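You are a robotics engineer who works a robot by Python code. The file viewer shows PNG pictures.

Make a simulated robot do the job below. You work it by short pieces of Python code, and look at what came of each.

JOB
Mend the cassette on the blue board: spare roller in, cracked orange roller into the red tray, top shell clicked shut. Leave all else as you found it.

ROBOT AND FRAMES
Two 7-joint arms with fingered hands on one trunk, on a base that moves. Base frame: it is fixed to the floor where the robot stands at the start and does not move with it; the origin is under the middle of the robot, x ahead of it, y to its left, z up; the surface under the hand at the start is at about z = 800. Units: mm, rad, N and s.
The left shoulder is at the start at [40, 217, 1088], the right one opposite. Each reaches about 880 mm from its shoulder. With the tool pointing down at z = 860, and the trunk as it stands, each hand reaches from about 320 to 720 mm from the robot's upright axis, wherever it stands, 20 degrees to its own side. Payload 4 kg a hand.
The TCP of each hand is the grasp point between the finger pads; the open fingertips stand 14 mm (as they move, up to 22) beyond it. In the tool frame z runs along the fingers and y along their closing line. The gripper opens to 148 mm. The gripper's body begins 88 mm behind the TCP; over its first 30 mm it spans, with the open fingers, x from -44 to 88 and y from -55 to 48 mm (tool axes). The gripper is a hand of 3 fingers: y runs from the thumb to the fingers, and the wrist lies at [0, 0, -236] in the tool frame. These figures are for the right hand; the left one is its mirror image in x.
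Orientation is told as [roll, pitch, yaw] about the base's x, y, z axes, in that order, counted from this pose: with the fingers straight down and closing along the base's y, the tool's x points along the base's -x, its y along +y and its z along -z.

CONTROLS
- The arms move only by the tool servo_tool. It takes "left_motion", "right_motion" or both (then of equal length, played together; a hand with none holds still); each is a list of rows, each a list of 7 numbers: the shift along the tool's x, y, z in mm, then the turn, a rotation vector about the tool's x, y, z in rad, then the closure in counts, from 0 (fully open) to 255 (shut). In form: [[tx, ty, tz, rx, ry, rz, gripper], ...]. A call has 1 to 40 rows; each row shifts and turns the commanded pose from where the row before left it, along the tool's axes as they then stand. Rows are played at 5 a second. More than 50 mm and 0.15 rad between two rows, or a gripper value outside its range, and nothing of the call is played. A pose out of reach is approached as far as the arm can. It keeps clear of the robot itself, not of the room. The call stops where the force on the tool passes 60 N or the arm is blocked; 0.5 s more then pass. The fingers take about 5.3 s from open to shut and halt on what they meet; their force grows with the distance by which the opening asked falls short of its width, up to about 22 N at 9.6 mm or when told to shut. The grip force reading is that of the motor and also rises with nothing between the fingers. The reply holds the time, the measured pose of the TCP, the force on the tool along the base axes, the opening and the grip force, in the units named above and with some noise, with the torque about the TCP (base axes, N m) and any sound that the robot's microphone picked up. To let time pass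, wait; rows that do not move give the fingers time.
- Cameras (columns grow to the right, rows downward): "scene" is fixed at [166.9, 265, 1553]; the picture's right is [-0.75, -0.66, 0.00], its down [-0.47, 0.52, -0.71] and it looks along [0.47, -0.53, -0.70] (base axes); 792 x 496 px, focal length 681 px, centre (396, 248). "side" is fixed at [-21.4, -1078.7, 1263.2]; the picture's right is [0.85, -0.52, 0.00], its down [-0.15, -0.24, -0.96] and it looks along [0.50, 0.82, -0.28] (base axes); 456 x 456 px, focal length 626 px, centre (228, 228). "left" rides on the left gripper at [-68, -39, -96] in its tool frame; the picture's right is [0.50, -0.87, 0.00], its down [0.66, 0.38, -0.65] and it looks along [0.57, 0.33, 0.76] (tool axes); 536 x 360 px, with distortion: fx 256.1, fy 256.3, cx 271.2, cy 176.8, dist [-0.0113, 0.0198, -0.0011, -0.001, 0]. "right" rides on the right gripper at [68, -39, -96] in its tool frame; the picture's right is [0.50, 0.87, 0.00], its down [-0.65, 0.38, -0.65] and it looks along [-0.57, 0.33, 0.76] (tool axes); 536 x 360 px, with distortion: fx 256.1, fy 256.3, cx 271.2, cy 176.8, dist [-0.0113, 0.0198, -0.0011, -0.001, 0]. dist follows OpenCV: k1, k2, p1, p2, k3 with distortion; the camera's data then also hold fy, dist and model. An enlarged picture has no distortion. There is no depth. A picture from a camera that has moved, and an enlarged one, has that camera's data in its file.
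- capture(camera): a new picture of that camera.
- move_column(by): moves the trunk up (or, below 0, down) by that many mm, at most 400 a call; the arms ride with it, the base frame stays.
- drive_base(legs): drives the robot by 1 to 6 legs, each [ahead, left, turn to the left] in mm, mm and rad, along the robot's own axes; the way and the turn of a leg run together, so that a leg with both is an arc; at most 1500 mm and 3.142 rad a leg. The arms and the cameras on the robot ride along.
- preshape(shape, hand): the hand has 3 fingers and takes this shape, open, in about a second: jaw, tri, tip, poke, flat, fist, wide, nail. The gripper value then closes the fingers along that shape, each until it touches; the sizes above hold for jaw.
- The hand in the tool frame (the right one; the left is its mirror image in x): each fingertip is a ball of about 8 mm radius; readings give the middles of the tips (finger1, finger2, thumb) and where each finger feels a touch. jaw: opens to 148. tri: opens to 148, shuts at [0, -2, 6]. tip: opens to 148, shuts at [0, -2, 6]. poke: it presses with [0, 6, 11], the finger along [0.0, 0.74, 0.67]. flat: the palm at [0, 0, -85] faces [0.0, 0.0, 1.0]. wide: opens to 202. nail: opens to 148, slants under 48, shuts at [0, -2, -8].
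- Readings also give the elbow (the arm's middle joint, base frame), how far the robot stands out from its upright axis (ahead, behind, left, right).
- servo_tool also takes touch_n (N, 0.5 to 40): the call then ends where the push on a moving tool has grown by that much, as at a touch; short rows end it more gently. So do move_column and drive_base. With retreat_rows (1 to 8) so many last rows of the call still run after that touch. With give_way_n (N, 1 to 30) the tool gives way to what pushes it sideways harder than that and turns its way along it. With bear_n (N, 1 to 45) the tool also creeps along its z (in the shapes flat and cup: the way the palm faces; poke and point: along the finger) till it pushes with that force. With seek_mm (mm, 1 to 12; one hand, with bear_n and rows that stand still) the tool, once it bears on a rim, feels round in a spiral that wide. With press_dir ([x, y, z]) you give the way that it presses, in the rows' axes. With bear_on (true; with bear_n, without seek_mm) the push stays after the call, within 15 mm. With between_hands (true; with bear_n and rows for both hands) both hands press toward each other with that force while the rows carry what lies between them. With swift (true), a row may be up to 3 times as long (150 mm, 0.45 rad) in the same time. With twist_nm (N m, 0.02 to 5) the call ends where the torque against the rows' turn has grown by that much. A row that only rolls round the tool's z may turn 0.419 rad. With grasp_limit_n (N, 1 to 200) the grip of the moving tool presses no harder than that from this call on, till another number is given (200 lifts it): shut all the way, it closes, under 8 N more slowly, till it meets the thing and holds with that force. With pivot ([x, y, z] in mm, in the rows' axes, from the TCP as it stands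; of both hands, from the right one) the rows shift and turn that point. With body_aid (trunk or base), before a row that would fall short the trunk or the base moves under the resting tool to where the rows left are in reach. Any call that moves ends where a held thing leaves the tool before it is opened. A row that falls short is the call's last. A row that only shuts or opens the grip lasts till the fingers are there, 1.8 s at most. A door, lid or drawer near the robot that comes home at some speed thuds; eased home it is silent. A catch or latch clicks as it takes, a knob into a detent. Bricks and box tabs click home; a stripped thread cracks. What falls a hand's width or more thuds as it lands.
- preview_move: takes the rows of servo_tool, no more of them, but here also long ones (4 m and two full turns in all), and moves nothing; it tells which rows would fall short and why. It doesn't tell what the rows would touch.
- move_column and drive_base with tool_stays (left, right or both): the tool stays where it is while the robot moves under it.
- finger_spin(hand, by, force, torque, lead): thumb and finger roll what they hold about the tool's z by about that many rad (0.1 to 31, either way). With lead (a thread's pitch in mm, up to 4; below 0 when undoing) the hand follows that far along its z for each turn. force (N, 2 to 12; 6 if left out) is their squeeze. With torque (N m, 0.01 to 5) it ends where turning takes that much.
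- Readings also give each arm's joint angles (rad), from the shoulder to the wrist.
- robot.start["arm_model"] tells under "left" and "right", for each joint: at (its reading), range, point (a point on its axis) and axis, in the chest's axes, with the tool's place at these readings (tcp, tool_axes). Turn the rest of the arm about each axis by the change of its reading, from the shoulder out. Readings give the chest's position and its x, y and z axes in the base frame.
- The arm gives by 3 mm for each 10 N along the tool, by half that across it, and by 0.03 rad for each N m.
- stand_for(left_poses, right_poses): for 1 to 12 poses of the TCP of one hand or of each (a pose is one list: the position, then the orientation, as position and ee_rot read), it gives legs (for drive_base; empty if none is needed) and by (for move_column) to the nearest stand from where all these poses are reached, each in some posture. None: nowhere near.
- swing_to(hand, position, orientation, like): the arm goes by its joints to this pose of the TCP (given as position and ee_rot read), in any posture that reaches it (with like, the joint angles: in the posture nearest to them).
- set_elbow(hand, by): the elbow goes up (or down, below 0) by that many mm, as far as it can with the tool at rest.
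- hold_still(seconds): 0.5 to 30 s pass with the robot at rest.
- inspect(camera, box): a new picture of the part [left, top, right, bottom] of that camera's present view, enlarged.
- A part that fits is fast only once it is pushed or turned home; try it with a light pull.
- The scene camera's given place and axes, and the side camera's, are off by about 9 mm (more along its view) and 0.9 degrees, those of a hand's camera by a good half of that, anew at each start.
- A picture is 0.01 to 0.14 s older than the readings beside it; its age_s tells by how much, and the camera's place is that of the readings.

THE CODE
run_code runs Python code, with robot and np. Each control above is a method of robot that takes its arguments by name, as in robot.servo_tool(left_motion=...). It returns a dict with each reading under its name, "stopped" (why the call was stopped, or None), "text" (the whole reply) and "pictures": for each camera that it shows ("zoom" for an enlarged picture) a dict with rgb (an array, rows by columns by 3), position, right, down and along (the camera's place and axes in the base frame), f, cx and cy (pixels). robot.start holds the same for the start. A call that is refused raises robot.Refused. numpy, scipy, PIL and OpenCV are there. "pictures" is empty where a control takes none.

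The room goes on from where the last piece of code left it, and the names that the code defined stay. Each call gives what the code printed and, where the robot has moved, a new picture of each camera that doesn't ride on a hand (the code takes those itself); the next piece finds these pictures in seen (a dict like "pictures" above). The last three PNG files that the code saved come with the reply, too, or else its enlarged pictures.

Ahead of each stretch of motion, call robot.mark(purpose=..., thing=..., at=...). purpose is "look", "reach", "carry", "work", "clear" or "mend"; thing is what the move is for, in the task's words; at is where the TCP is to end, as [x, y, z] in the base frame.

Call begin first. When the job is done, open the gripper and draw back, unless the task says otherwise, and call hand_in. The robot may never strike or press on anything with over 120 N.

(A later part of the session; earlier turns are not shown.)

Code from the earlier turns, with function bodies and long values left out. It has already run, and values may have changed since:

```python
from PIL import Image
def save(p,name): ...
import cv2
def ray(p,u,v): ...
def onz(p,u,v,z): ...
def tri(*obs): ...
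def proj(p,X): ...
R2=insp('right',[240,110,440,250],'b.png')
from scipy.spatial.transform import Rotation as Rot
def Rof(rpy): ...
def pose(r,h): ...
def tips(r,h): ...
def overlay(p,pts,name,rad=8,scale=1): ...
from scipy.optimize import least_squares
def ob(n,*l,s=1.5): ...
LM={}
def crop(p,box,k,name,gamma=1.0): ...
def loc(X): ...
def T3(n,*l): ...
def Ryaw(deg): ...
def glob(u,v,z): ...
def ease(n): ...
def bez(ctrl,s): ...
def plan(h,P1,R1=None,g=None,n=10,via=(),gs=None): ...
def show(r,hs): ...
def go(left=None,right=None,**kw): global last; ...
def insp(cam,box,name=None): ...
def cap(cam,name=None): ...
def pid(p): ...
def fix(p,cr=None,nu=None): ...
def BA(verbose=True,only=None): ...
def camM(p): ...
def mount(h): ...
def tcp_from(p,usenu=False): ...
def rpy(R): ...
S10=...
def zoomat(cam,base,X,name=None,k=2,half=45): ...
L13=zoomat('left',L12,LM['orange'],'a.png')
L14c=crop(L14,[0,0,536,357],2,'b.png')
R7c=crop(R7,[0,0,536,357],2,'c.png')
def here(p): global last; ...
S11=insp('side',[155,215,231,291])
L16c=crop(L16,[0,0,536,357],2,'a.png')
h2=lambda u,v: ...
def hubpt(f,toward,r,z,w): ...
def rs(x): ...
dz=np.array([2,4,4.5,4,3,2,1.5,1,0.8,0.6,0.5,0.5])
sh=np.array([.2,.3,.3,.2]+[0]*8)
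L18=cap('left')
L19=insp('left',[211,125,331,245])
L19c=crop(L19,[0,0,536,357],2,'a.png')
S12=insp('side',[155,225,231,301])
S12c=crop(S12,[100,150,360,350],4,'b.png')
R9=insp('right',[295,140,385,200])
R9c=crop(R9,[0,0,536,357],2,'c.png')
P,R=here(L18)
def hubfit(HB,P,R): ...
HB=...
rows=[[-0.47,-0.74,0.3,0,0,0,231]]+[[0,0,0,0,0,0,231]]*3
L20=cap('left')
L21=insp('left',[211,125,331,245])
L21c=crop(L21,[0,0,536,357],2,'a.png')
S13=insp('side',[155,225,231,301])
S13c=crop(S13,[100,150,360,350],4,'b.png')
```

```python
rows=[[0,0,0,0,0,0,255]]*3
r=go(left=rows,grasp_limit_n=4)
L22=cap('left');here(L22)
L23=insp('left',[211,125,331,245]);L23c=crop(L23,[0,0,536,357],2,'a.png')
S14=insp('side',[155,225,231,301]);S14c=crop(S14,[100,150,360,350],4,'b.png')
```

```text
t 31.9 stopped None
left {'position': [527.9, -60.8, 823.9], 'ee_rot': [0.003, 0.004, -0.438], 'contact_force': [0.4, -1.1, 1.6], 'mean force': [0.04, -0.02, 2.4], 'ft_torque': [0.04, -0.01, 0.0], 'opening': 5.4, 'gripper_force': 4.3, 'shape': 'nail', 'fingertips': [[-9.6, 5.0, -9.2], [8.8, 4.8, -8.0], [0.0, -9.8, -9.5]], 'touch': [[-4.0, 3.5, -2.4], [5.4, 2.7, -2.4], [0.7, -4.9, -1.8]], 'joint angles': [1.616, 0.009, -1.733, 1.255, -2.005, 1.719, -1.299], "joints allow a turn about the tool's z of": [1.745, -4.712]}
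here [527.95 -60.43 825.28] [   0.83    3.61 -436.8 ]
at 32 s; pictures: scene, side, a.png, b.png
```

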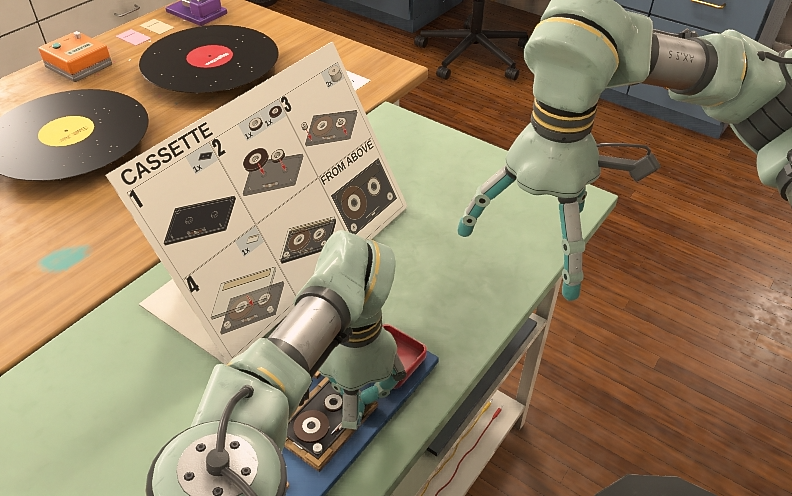

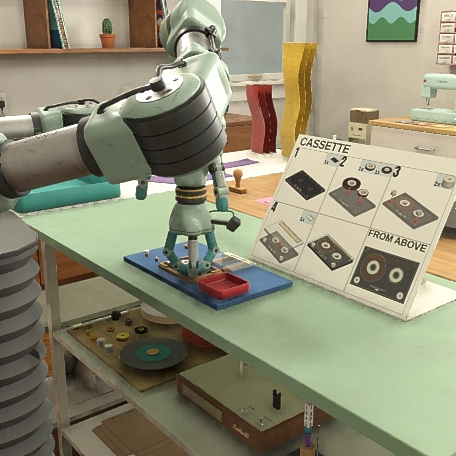

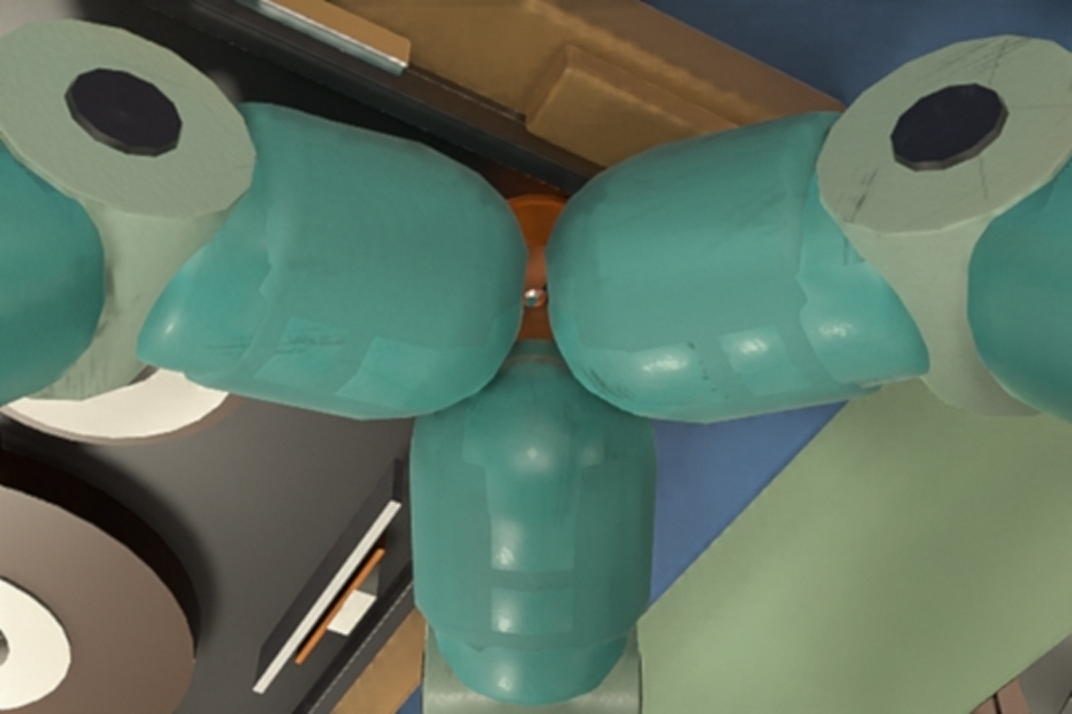

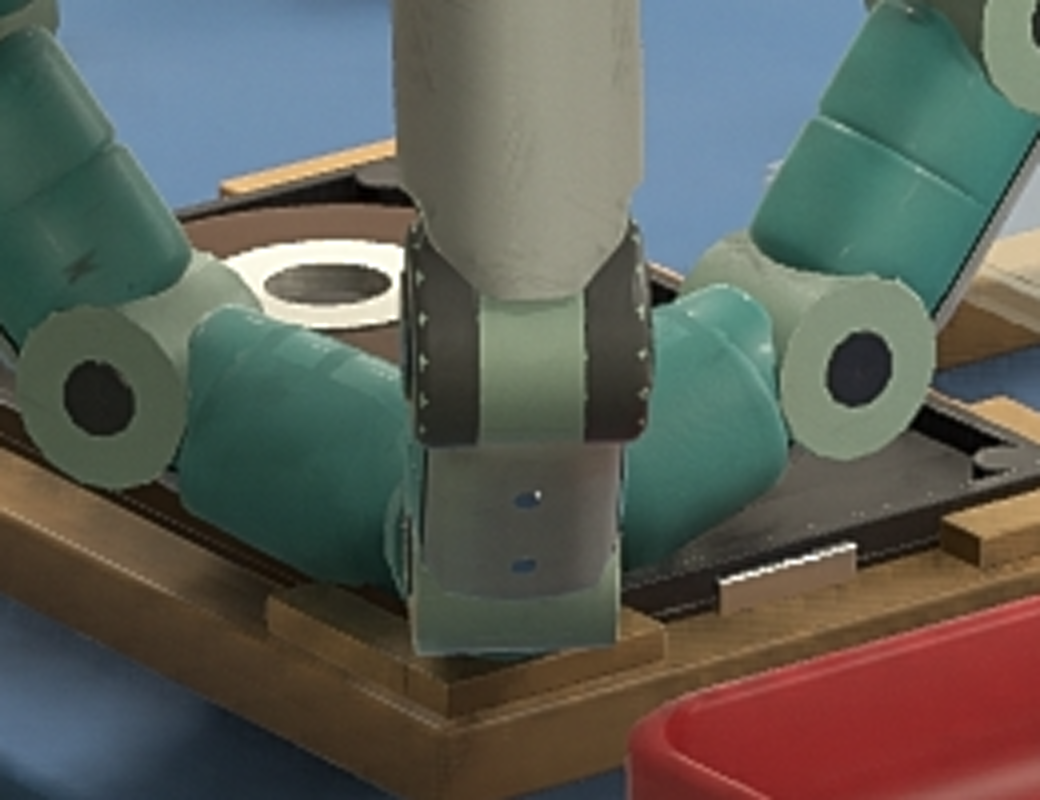

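```python
ORGRASP=r
robot.mark(purpose='carry',thing='cracked orange roller',at=[528,-60.5,842])
rows=[[0,0,-d,0,0,0,255] for d in (1,2,3,4,5,3)]
r=go(left=rows,touch_n=10)
L24=cap('left');here(L24)
L25=insp('left',[211,125,331,245]);L25c=crop(L25,[0,0,536,357],2,'a.png')
S15=insp('side',[155,225,231,301]);S15c=crop(S15,[100,150,360,350],4,'b.png')
C6=insp('scene',[330,315,462,420],'c.png')
```

```text
t 33.9 stopped None
left {'position': [528.4, -60.4, 840.8], 'ee_rot': [0.003, 0.004, -0.438], 'contact_force': [-1.0, 0.8, -0.8], 'ft_torque': [-0.01, 0.01, -0.04], 'opening': 5.3, 'gripper_force': 4.3, 'shape': 'nail', 'fingertips': [[-9.6, 5.0, -9.2], [8.8, 4.8, -8.0], [0.0, -9.8, -9.5]], 'touch': [[-4.2, 2.9, -0.8], [5.2, 1.2, -2.7], [1.5, -4.8, -2.0]], 'joint angles': [1.648, 0.01, -1.726, 1.26, -1.988, 1.742, -1.307], "joints allow a turn about the tool's z of": [1.745, -4.712]}
here [528.02 -60.76 840.53] [   1.23    4.17 -436.9 ]
at 34 s; pictures: scene, side, a.png, b.png, c.png
```

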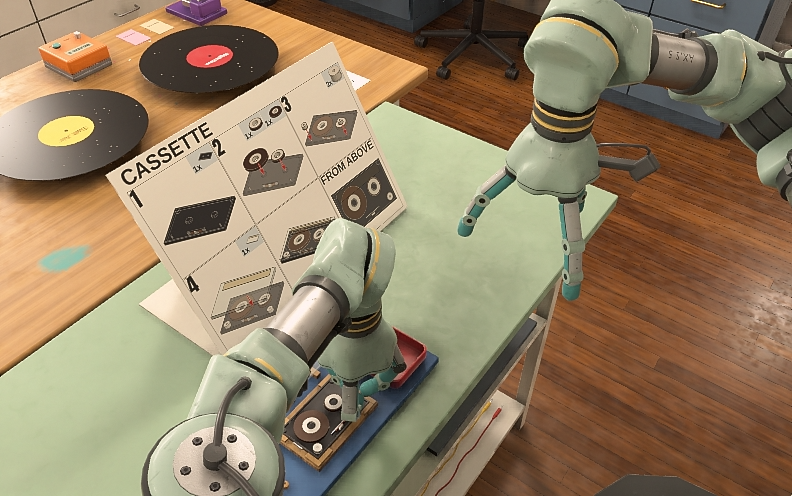

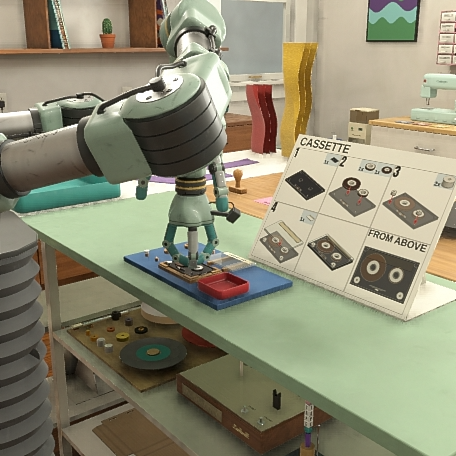

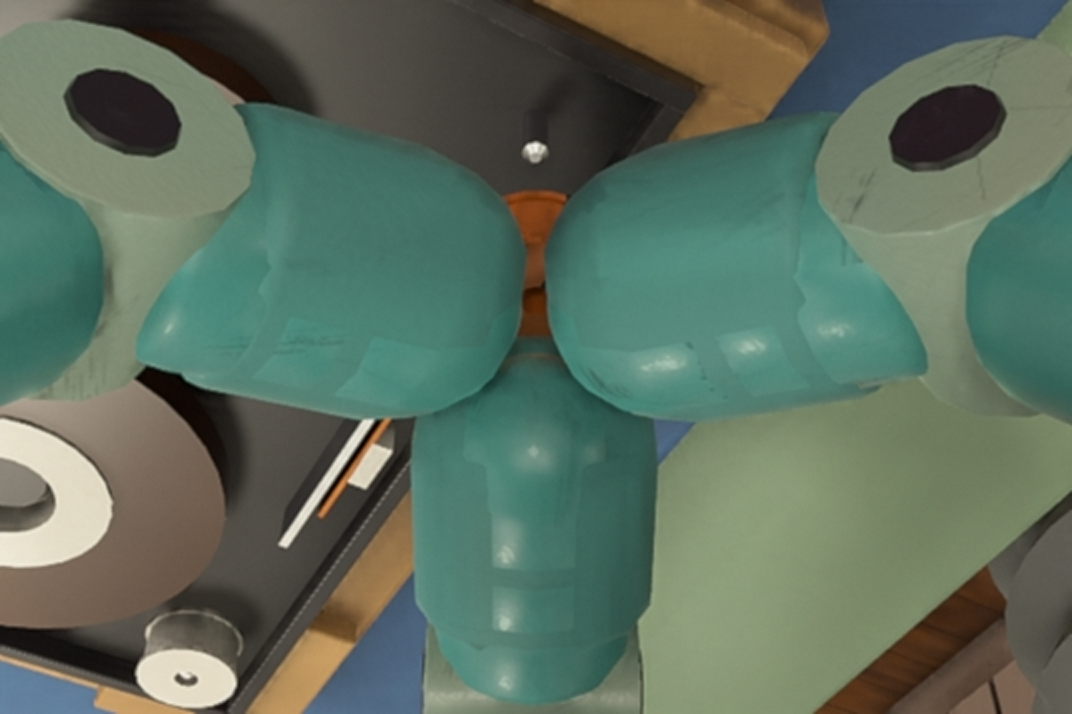

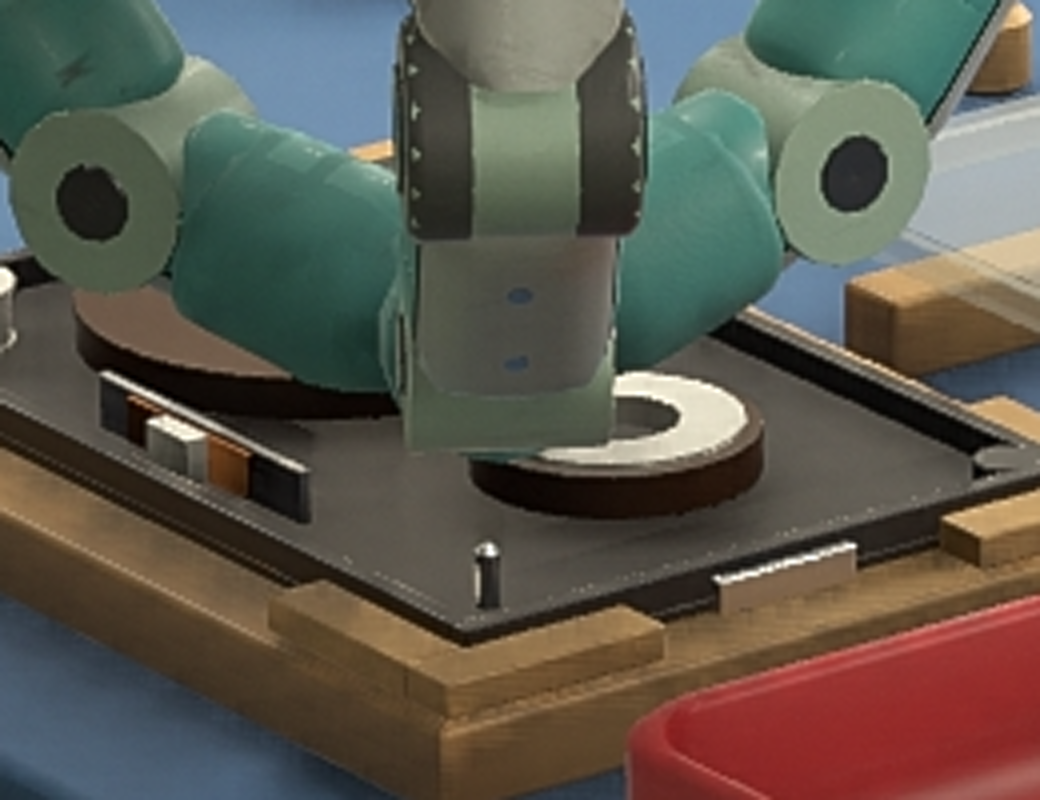

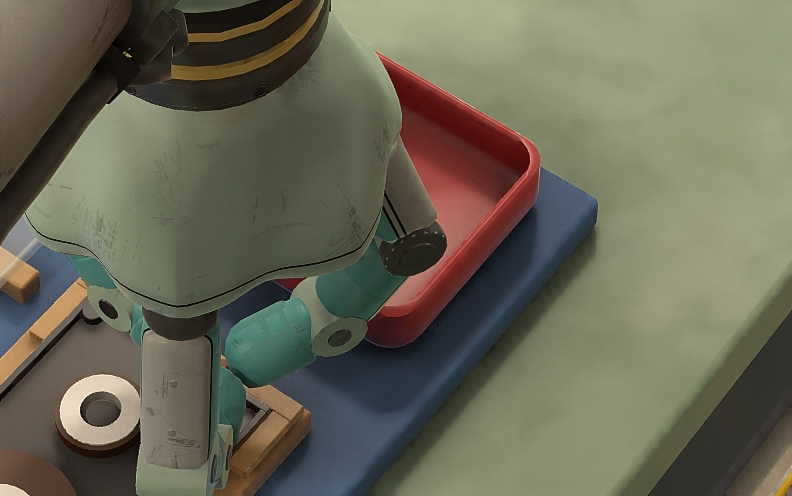

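```python
ob('pin',(L25c,535,152.5),(S15c,487,548),(L23c,533,298),(L21c,531.5,300),(L19c,542.5,271),(L16c,516,216),(L13,535.5,334),s=2)
ob('white',(L25c,186,679),s=2);ob('shL',(L25c,285,545),(L23c,260,690),(L21c,259,690),s=2);ob('f1',(L25c,769,115),s=3)
ob('shR',(L23c,395,505),(L21c,395,505),s=2);ob('f3',(L23c,527,128),(L21c,527,128),s=3);ob('orange',(L21c,531.5,304),s=2)
BA(only=['pin','orange','spare'])
def lines(p,polys,name,k=1):
    im=np.ascontiguousarray(p['rgb']).astype(np.uint8).copy();q=fix(p)
    if k!=1: im=cv2.resize(im,None,fx=k,fy=k,interpolation=cv2.INTER_CUBIC)
    for pl in polys:
        pts=np.array([(proj(q,X)+.5)*k-.5 for X in pl]);cv2.polylines(im,[(pts*16).astype(np.int32)],True,(0,255,0),1,cv2.LINE_AA,4)
    Image.fromarray(im).save(name)
def rect(u0,u1,v0,v1,z): return [glob(u0,v0,z),glob(u0,v1,z),glob(u1,v1,z),glob(u1,v0,z)]
tr=[rect(-25,52,-163,-86,830)]
lines(R2,tr,'a.png',2);lines(S10,tr,'b.png',2);lines(C6,tr,'c.png')
```

```text
scene [ 0.76 -0.59 -1.26] [ -0.94  -8.55 -12.93] sd [0.26 0.27 0.18] [4.07 3.88 2.34]
side [-0.15  0.14 -0.04] [ 2.7  -2.49 -8.45] sd [0.16 0.14 0.23] [3.02 3.41 4.99]
left [-0.28  0.27 -0.44] [ 0.39 -2.08 12.74] sd [0.17 0.18 0.11] [0.69 0.7  0.71]
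right [-0.13 -0.23 -0.34] [ 2.28 -1.26 -1.89] sd [0.24 0.22 0.2 ] [1.48 1.7  2.06]
orange [528.2  -61.89 827.91] [0.49 0.53 0.73]
pin [528.21 -61.86 827.23] [0.49 0.54 0.73]
spare [510.25 111.8  826.45] [0.59 0.65 0.81]
left [ 572.1  101.1 1069.7] [ 1.15  0.28 -0.1 ] [ 0.05 -0.36 -0.26]
left [ 572.9 -124.8  922.1] [ 0.06 -0.07  0.23] [-0.71  0.24  0.18]
left [ 573.1 -124.8  921. ] [-0.12 -0.05  0.14] [ 0.05 -0.93  0.01]
left [ 573.2 -126.6  946.2] [-0.03  0.23  0.34] [0.78 0.71 0.13]
left [ 573.2 -125.2  936.2] [-0.59 -0.63 -0.03] [-0.27  0.65 -0.31]
left [ 573.2 -124.9  920.9] [-0.23 -0.1   0.05] [ 0.13 -0.84 -0.04]
left [ 582.3 -115.2  982.3] [-0.15  0.58 -0.23] [-0.04  0.48  0.23]
left [616.7 -62.8 972.9] [-0.07  0.54 -0.06] [0.21 0.15 0.27]
left [618.8 -60.6 932.9] [-0.29 -0.54 -0.72] [-0.14 -0.1  -0.18]
right [ 362.2 -296.8 1141.8] [-0.03 -0.02 -0.06] [0.02 0.02 0.01]
right [ 362.4 -296.4 1141.7] [-0.1  -0.22 -0.17] [-0.04 -0.01 -0.02]
rms 0.4108992757634139 worst [('f2', 'left', array([-1.89,  0.65])), ('labFL', 'right', array([-1.37,  0.35])), ('hubL', 'side', array([1.17, 0.73])), ('labFR', 'side', array([1.1 , 0.59]))]
at 34 s; pictures: a.png, b.png, c.png
```

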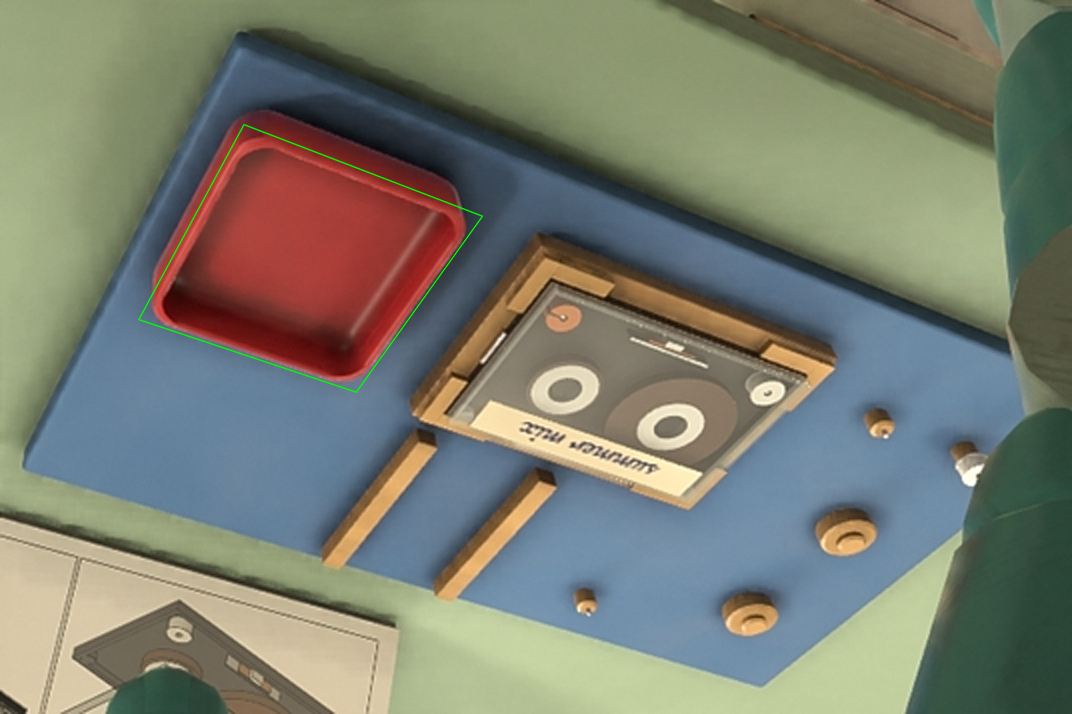

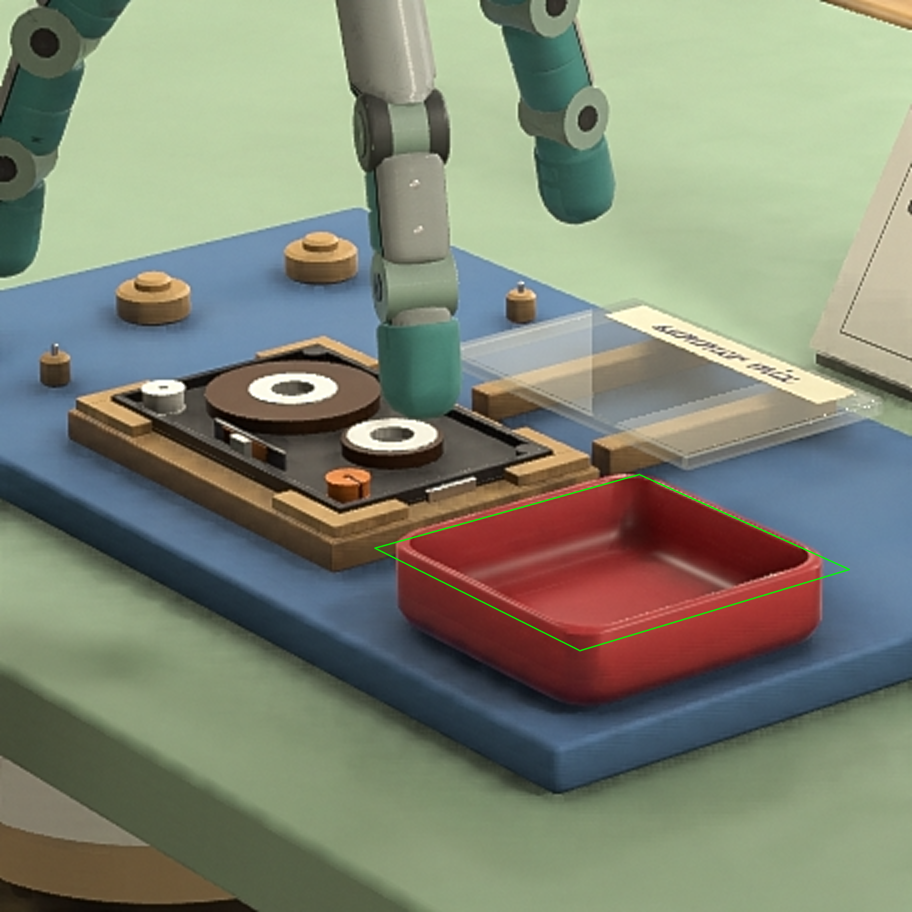

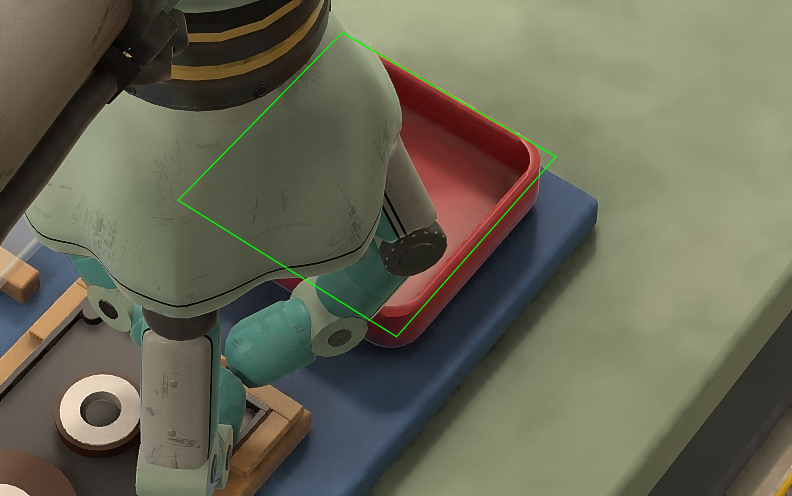

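```python
P,R=here(L24)
tgt=glob(13.5,-124,826)
rows=plan('left',tgt,None,255,n=11,via=[P+[5,-20,6],tgt+[0,0,26],tgt+[0,0,16]])
print(robot.preview_move(left_motion=rows)['text'])
robot.mark(purpose='carry',thing='cracked orange roller',at=list(map(float,tgt)))
r=go(left=rows)
L26=cap('left');here(L26);_=crop(L26,[0,0,536,360],2,'a.png')
S16=insp('side',[185,240,261,316]);S16c=crop(S16,[0,0,456,456],2,'b.png')
```

```text
here [528.08 -60.37 841.2 ] [   1.96    4.43 -437.29]
every row is in reach
left fingertips at the last pose, as now bent (base frame): [[562.0, -144.0, 835.0], [546.0, -137.0, 834.0], [548.0, -154.0, 835.0]]
t 36.5 stopped None
left {'position': [551.7, -146.3, 825.9], 'ee_rot': [0.0, -0.001, -0.436], 'contact_force': [-0.2, -0.7, 1.8], 'ft_torque': [0.0, -0.07, 0.03], 'opening': 5.1, 'gripper_force': 3.6, 'shape': 'nail', 'fingertips': [[-9.6, 5.0, -9.2], [9.5, 5.0, -9.5], [-0.4, -9.2, -9.5]], 'touch': [[-3.9, 4.3, -2.2], [4.9, 2.6, -1.2], [0.5, -4.5, -3.1]], 'joint angles': [1.602, -0.305, -1.766, 0.735, -1.939, 1.747, -1.517], "joints allow a turn about the tool's z of": [1.396, -4.712]}
here [ 552.24 -145.3   826.24] [  -1.51   -1.42 -437.51]
at 37 s; pictures: scene, side, a.png, b.png
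```

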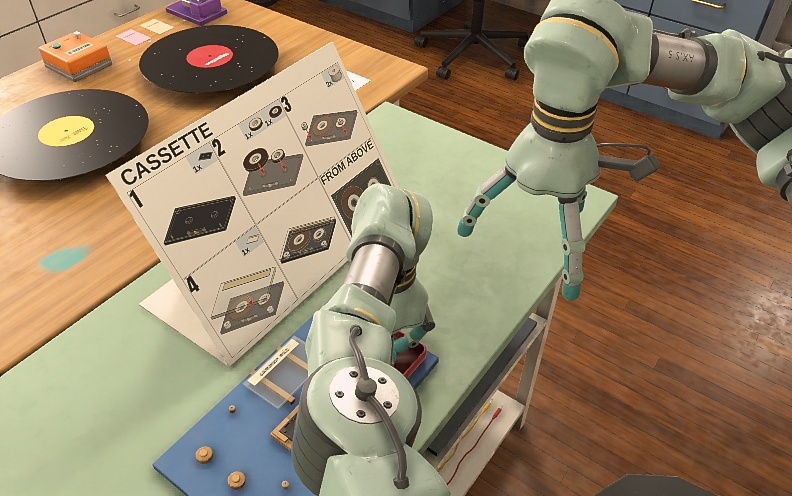

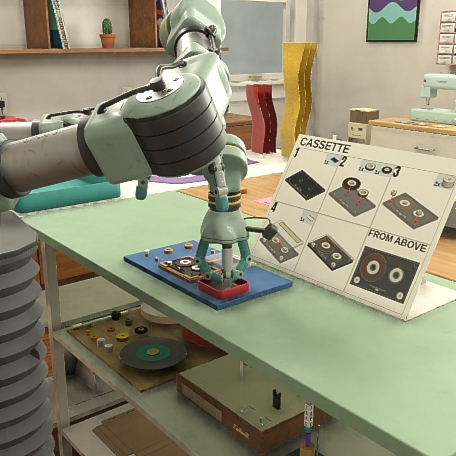

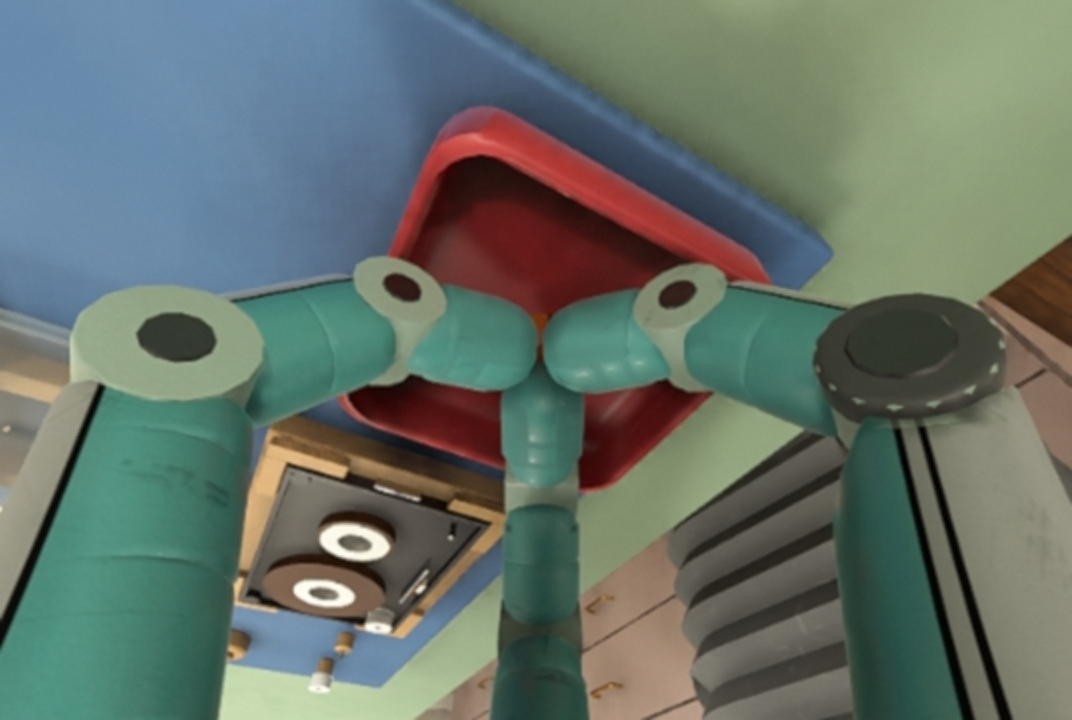

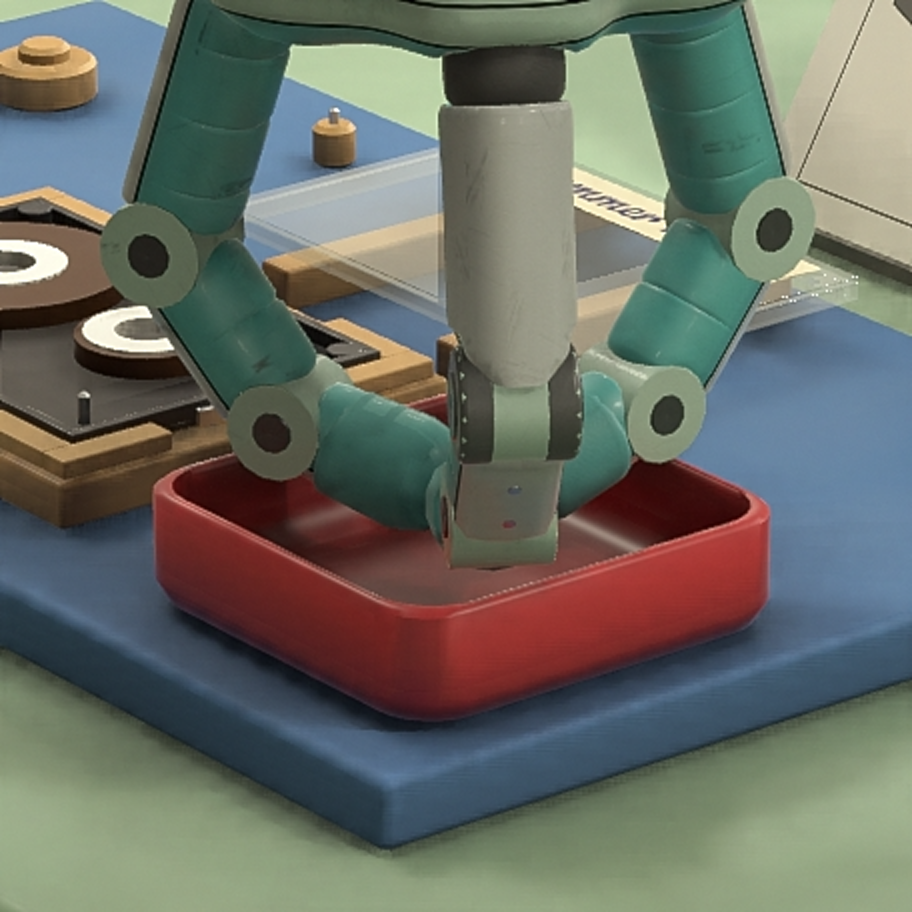

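```python
Pg,Rg=tcp_from(L22,True);REL=Pg-LM['orange'];print('rel',REL)
robot.mark(purpose='clear',thing='cracked orange roller',at=[552,-145,826])
r=go(left=[[0,0,0,0,0,0,227]])
L27=cap('left');P,R=here(L27);_=crop(L27,[0,0,536,360],2,'a.png')
if r['left_opening']>12 and 'left_touch' not in r:
    tgt=LM['spare']+REL+[0,0,14]
    rows=plan('left',tgt,Ryaw(-25),227,n=16,via=[P+[0,0,35],P+[0,0,55],tgt+[0,0,40]])
    print(robot.preview_move(left_motion=rows)['text'])
    robot.mark(purpose='reach',thing='spare roller',at=list(map(float,LM['spare']+REL)))
    r=go(left=rows)
    L28=cap('left');here(L28)
    L29=insp('left',[211,115,331,235]);L29c=crop(L29,[0,0,536,357],2,'a.png')
    S17=insp('side',[110,205,186,281]);S17c=crop(S17,[90,150,350,350],4,'b.png')
    R10=insp('right',[255,125,345,185],'c.png')
    print([(n,proj(fix(L29c),LM[n])) for n in('spare','pinA','bigA')])
```

```text
rel [ 0.1   0.87 -3.25]
t 37.5 stopped None
left {'position': [552.0, -146.3, 825.4], 'ee_rot': [-0.002, 0.001, -0.436], 'contact_force': [-0.9, -0.8, 1.9], 'mean force': [-0.41, 0.24, 1.54], 'ft_torque': [-0.01, -0.03, -0.01], 'opening': 15.1, 'gripper_force': 0.0, 'shape': 'nail', 'fingertips': [[-13.3, 7.9, -10.2], [13.6, 7.2, -9.3], [0.2, -14.2, -7.6]], 'touch': [[-27.9, 16.7, -6.4], None, None], 'joint angles': [1.602, -0.307, -1.766, 0.731, -1.939, 1.747, -1.52], "joints allow a turn about the tool's z of": [1.396, -4.712]}
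here [ 552.61 -145.35  825.77] [  -2.31   -0.61 -437.21]
at 38 s; pictures: scene, side, a.png
```

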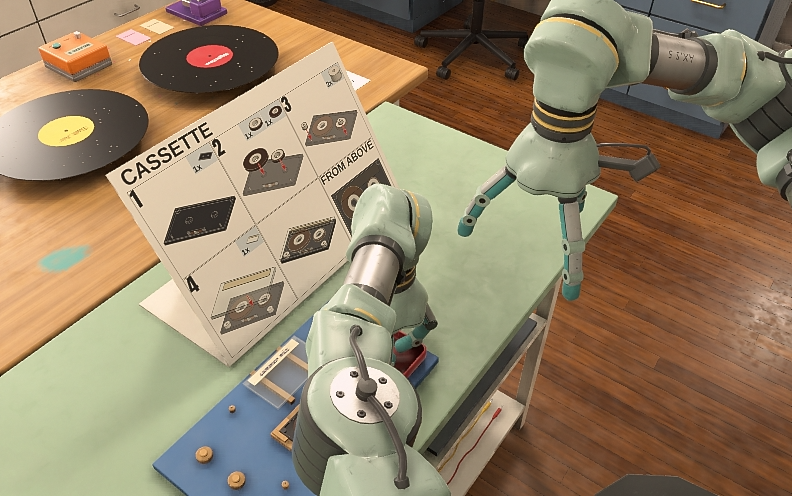

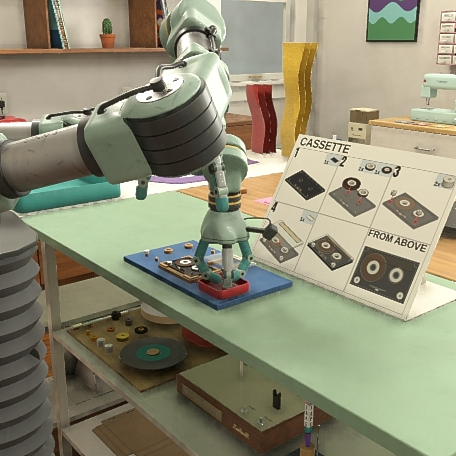

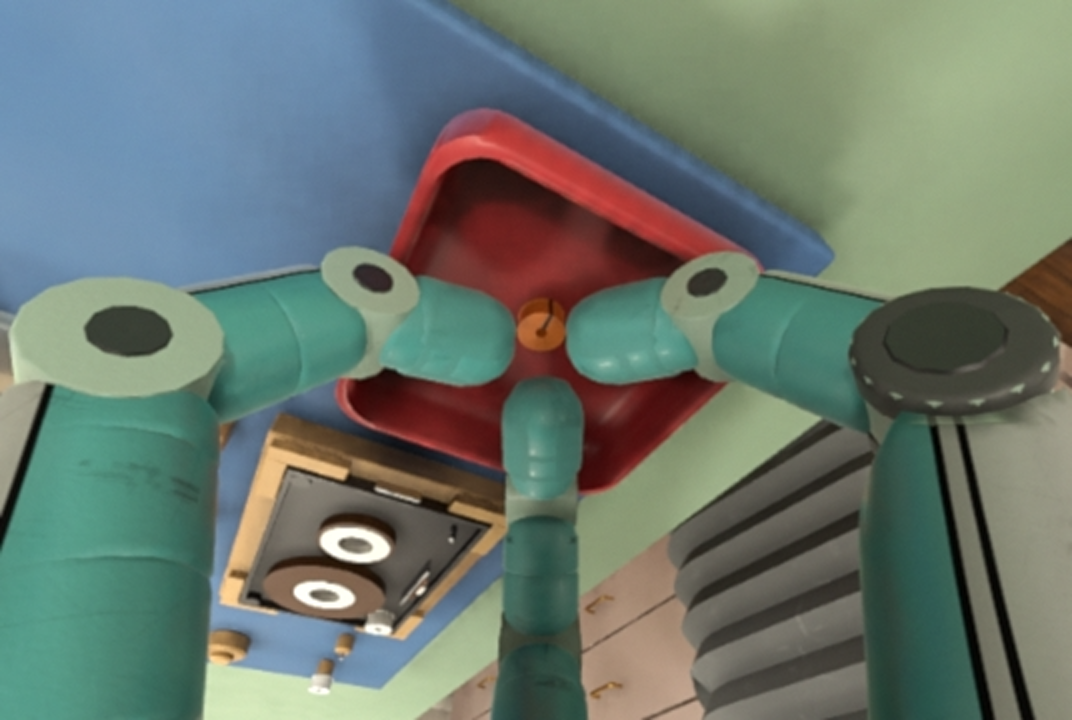

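```python
tgt=LM['spare']+REL+[0,0,14]
rows=plan('left',tgt,Ryaw(-25),227,n=16,via=[P+[0,0,40],P+[0,0,55],tgt+[0,0,40]])
print(robot.preview_move(left_motion=rows)['text'])
robot.mark(purpose='reach',thing='spare roller',at=list(map(float,LM['spare']+REL)))
r=go(left=rows)
L28=cap('left');here(L28)
L29=insp('left',[211,115,331,235]);L29c=crop(L29,[0,0,536,357],2,'a.png')
S17=insp('side',[110,205,186,281]);S17c=crop(S17,[70,150,370,350],4,'b.png')
R10=insp('right',[360,180,450,240]);R10c=crop(R10,[0,0,536,357],2,'c.png')
print([(n,proj(fix(L29c),LM[n])) for n in('spare','pinA','bigA')])
```

```text
every row is in reach
left fingertips at the last pose, as now bent (base frame): [[525.0, 115.0, 848.0], [501.0, 125.0, 847.0], [504.0, 100.0, 846.0]]
t 41.1 stopped None
left {'position': [509.8, 114.6, 839.1], 'ee_rot': [-0.002, -0.002, -0.436], 'contact_force': [-0.6, 0.6, -0.4], 'ft_torque': [-0.01, -0.03, 0.01], 'opening': 16.5, 'gripper_force': 0.1, 'shape': 'nail', 'fingertips': [[-14.0, 9.4, -8.9], [14.2, 7.5, -8.2], [0.5, -16.2, -8.0]], 'joint angles': [1.677, 0.482, -1.766, 1.695, -2.012, 1.693, -1.325], "joints allow a turn about the tool's z of": [1.745, -4.887]}
here [508.41 113.75 838.1 ] [  -2.93   -1.2  -436.8 ]
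[('spare', array([520.96, 217.41])), ('pinA', array([ 817.12, -262.38])), ('bigA', array([ -83.69, -233.1 ]))]
at 41 s; pictures: scene, side, a.png, b.png, c.png
```

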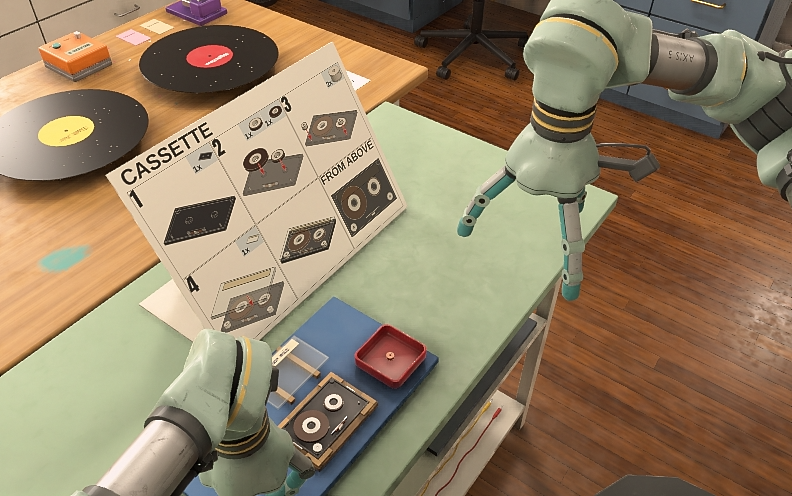

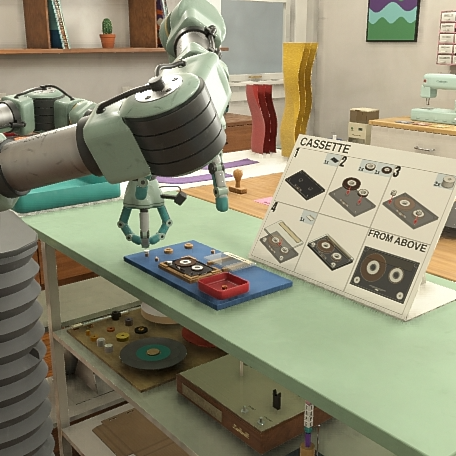

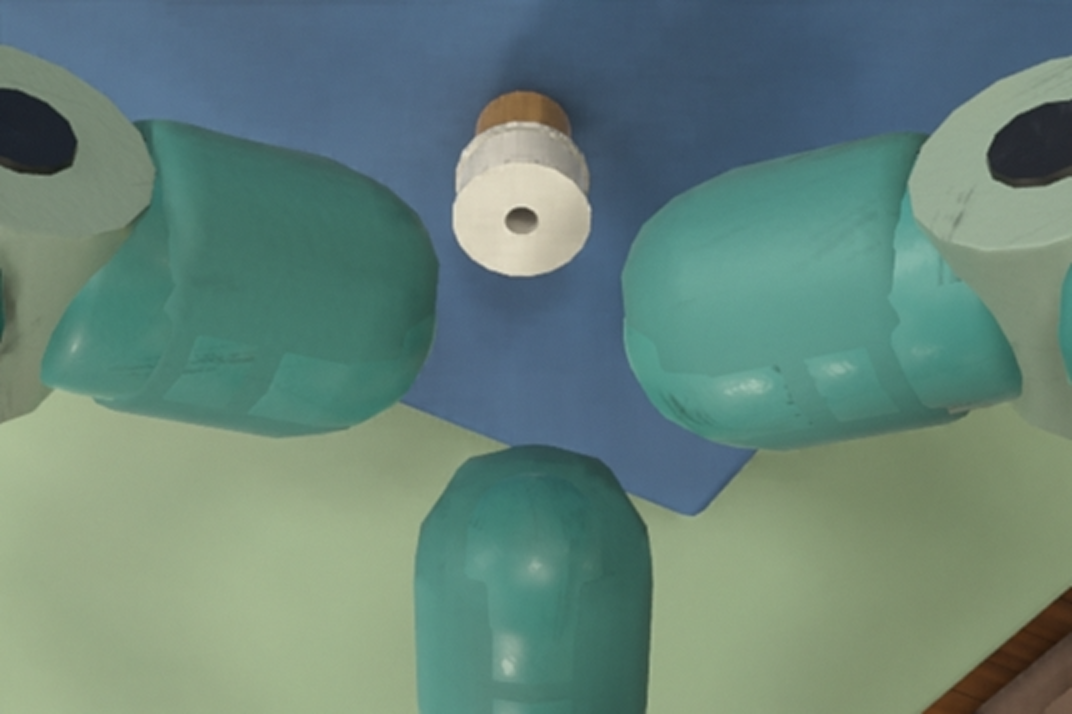

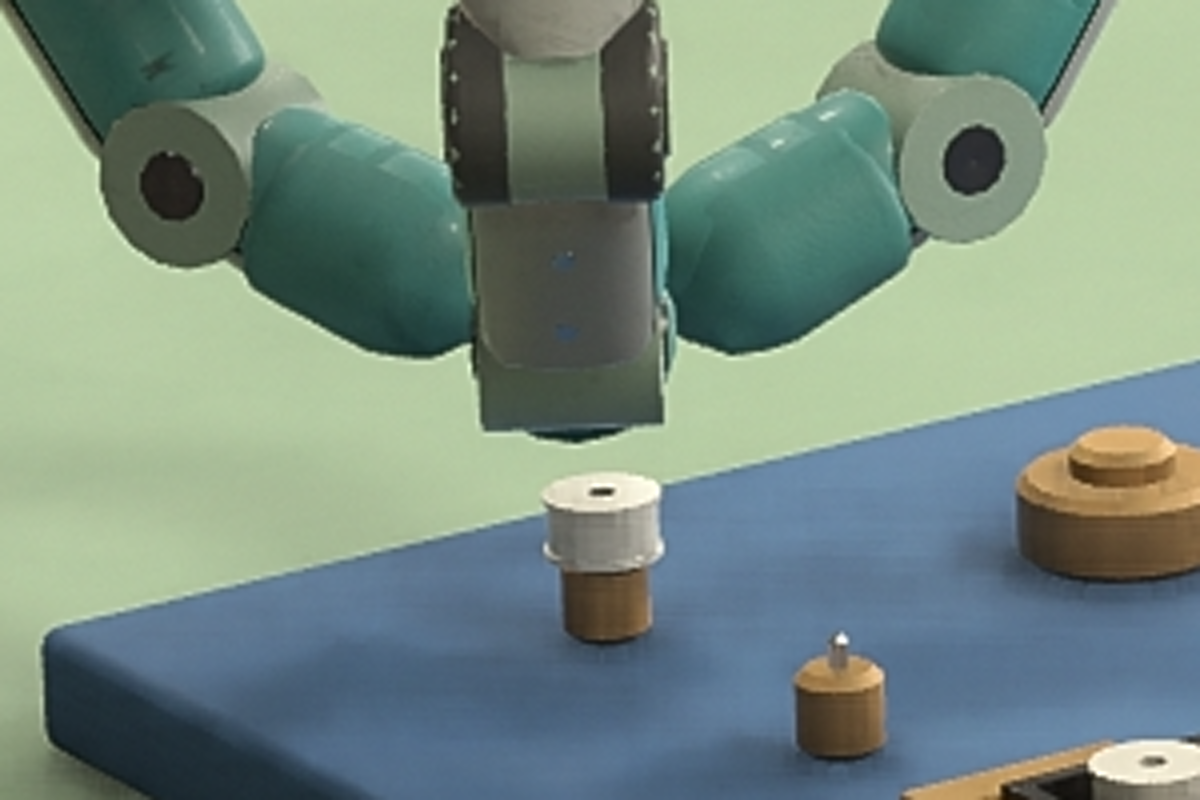

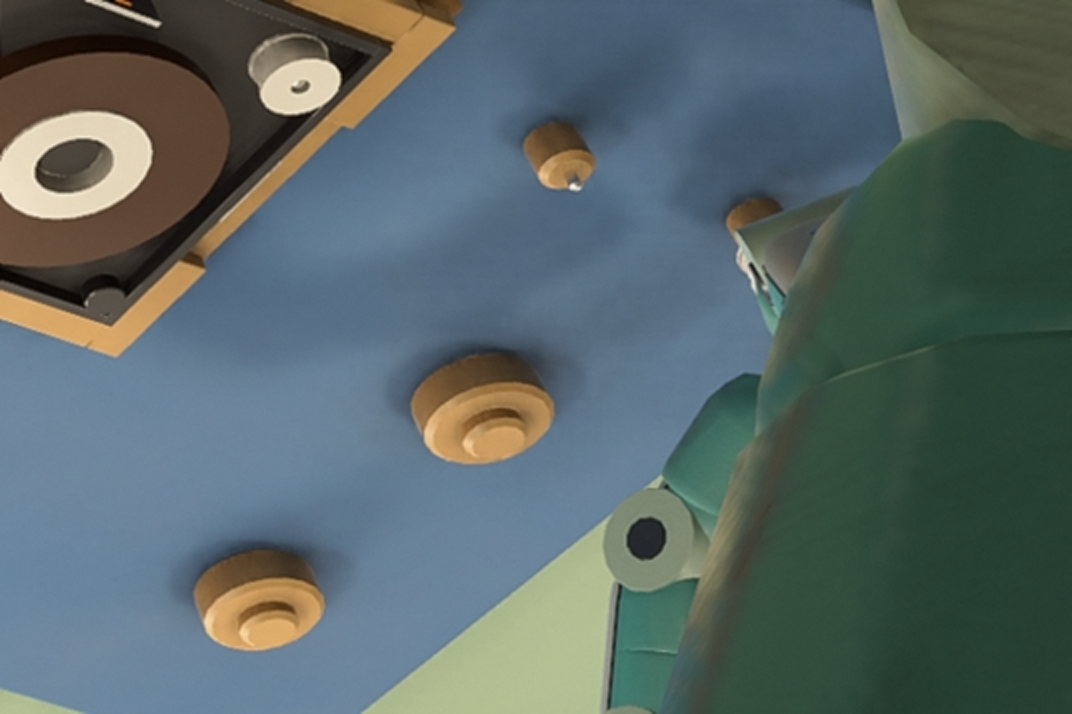

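```python
def est(lp,uv,X,sp,f2,f1,c=(-0.3,-1.0)):
    P0,R=tcp_from(lp);q=fix(lp,None,{});o,d=ray(q,*uv)
    def rs(x):
        dP=x[:3];r_=x[3];z=-14.7-0.15*(r_-35.7)
        e=X-(o+dP);out=[3*(e-d*(e@d))]
        for f,w in(('f2',f2),('f1',f1)):
            H=P0+dP+R@(hubpt(f,'th',r_,z,8.3)+[c[0],c[1],0]);o2,d2=ray(fix(sp),*w);out.append((H-o2)-d2*((H-o2)@d2))
        return np.concatenate(out)
    so=least_squares(rs,[0,0,0,35]);P=P0+so.x[:3]
    print('P',P,'r',so.x[3].round(2),'res',np.linalg.norm(so.fun.reshape(-1,3),axis=1),'P-X',P-X,'in tool',R.T@(X-P));return P,R
est(L19c,(542.5,276),LM['orange'],S12c,(46,362),(893,327))
Pa,Ra=est(L21c,(531.5,304),LM['orange'],S13c,(51,387),(899,353))
est(L23c,(533,298),LM['pin'],S14c,(99,398),(860,369))
Pb,Rb=est(L25c,(535,152.5),LM['pin'],S15c,(92,202),(855,174))
print(proj(fix(S17c),LM['spare']),proj(fix(S15c),LM['pin']))
Ps,Rs=est(L29c,(521.5,220.5),LM['spare'],S17c,(171,185),(974,159))
print('shift in tool',Rs.T@(LM['spare']-Ps)-Ra.T@(LM['orange']-Pa))
```

```text
P [528.22 -59.72 826.25] r 35.68 res [0.14 0.34 0.21] P-X [ 0.02  2.18 -1.66] in tool [-0.9  -1.98 -1.66]
P [528.12 -60.93 824.32] r 35.75 res [0.08 0.23 0.13] P-X [-0.08  0.96 -3.59] in tool [-0.46 -0.83 -3.59]
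P [528.33 -60.99 824.52] r 31.53 res [0.08 0.16 0.12] P-X [ 0.12  0.86 -2.72] in tool [-0.25 -0.83 -2.72]
P [528.17 -60.57 841.62] r 31.46 res [0.15 0.26 0.24] P-X [-0.03  1.28 14.39] in tool [-0.63 -1.17 14.39]
[600.89 494.99] [486.86 547.16]
P [508.93 113.07 838.94] r 37.27 res [0.09 0.19 0.13] P-X [-1.32  1.27 12.5 ] in tool [-1.71 -0.55 12.5 ]
shift in tool [-1.25  0.28 16.09]
at 41 s; pictures: none, as the robot has not moved
```

```python
def rel(d,g,n=5,w=(0,0,0),lat_first=True):
    s=np.diff(np.r_[0,ease(n)]); m=max(1,n-2) if lat_first else n
    sl=np.r_[np.diff(np.r_[0,ease(m)]),np.zeros(n-m)]
    return [[float(d[0]*b),float(d[1]*b),float(d[2]*a),*[float(x*b) for x in w],g] for a,b in zip(s,sl)]
w=Rot.from_matrix(Rs.T@Ryaw(-25)).as_rotvec()
r=go(left=rel([-1.3,0.3,15.8],227,6,w))
L30=cap('left');here(L30)
L31=insp('left',[211,125,331,245]);L31c=crop(L31,[0,0,536,357],2,'a.png')
S18=insp('side',[110,205,186,281]);S18c=crop(S18,[70,150,370,350],4,'b.png')
```

```text
t 42.6 stopped None
left {'position': [509.9, 112.8, 822.7], 'ee_rot': [-0.001, 0.001, -0.437], 'contact_force': [-0.4, -0.4, -0.5], 'ft_torque': [0.01, 0.01, 0.03], 'opening': 16.5, 'gripper_force': 0.1, 'shape': 'nail', 'fingertips': [[-14.0, 9.4, -8.9], [14.2, 7.5, -8.2], [0.5, -16.2, -8.0]], 'joint angles': [1.649, 0.476, -1.773, 1.684, -2.028, 1.67, -1.316], "joints allow a turn about the tool's z of": [1.745, -4.712]}
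here [510.59 113.75 824.08] [  -2.14   -0.53 -436.88]
at 43 s; pictures: scene, side, a.png, b.png
```

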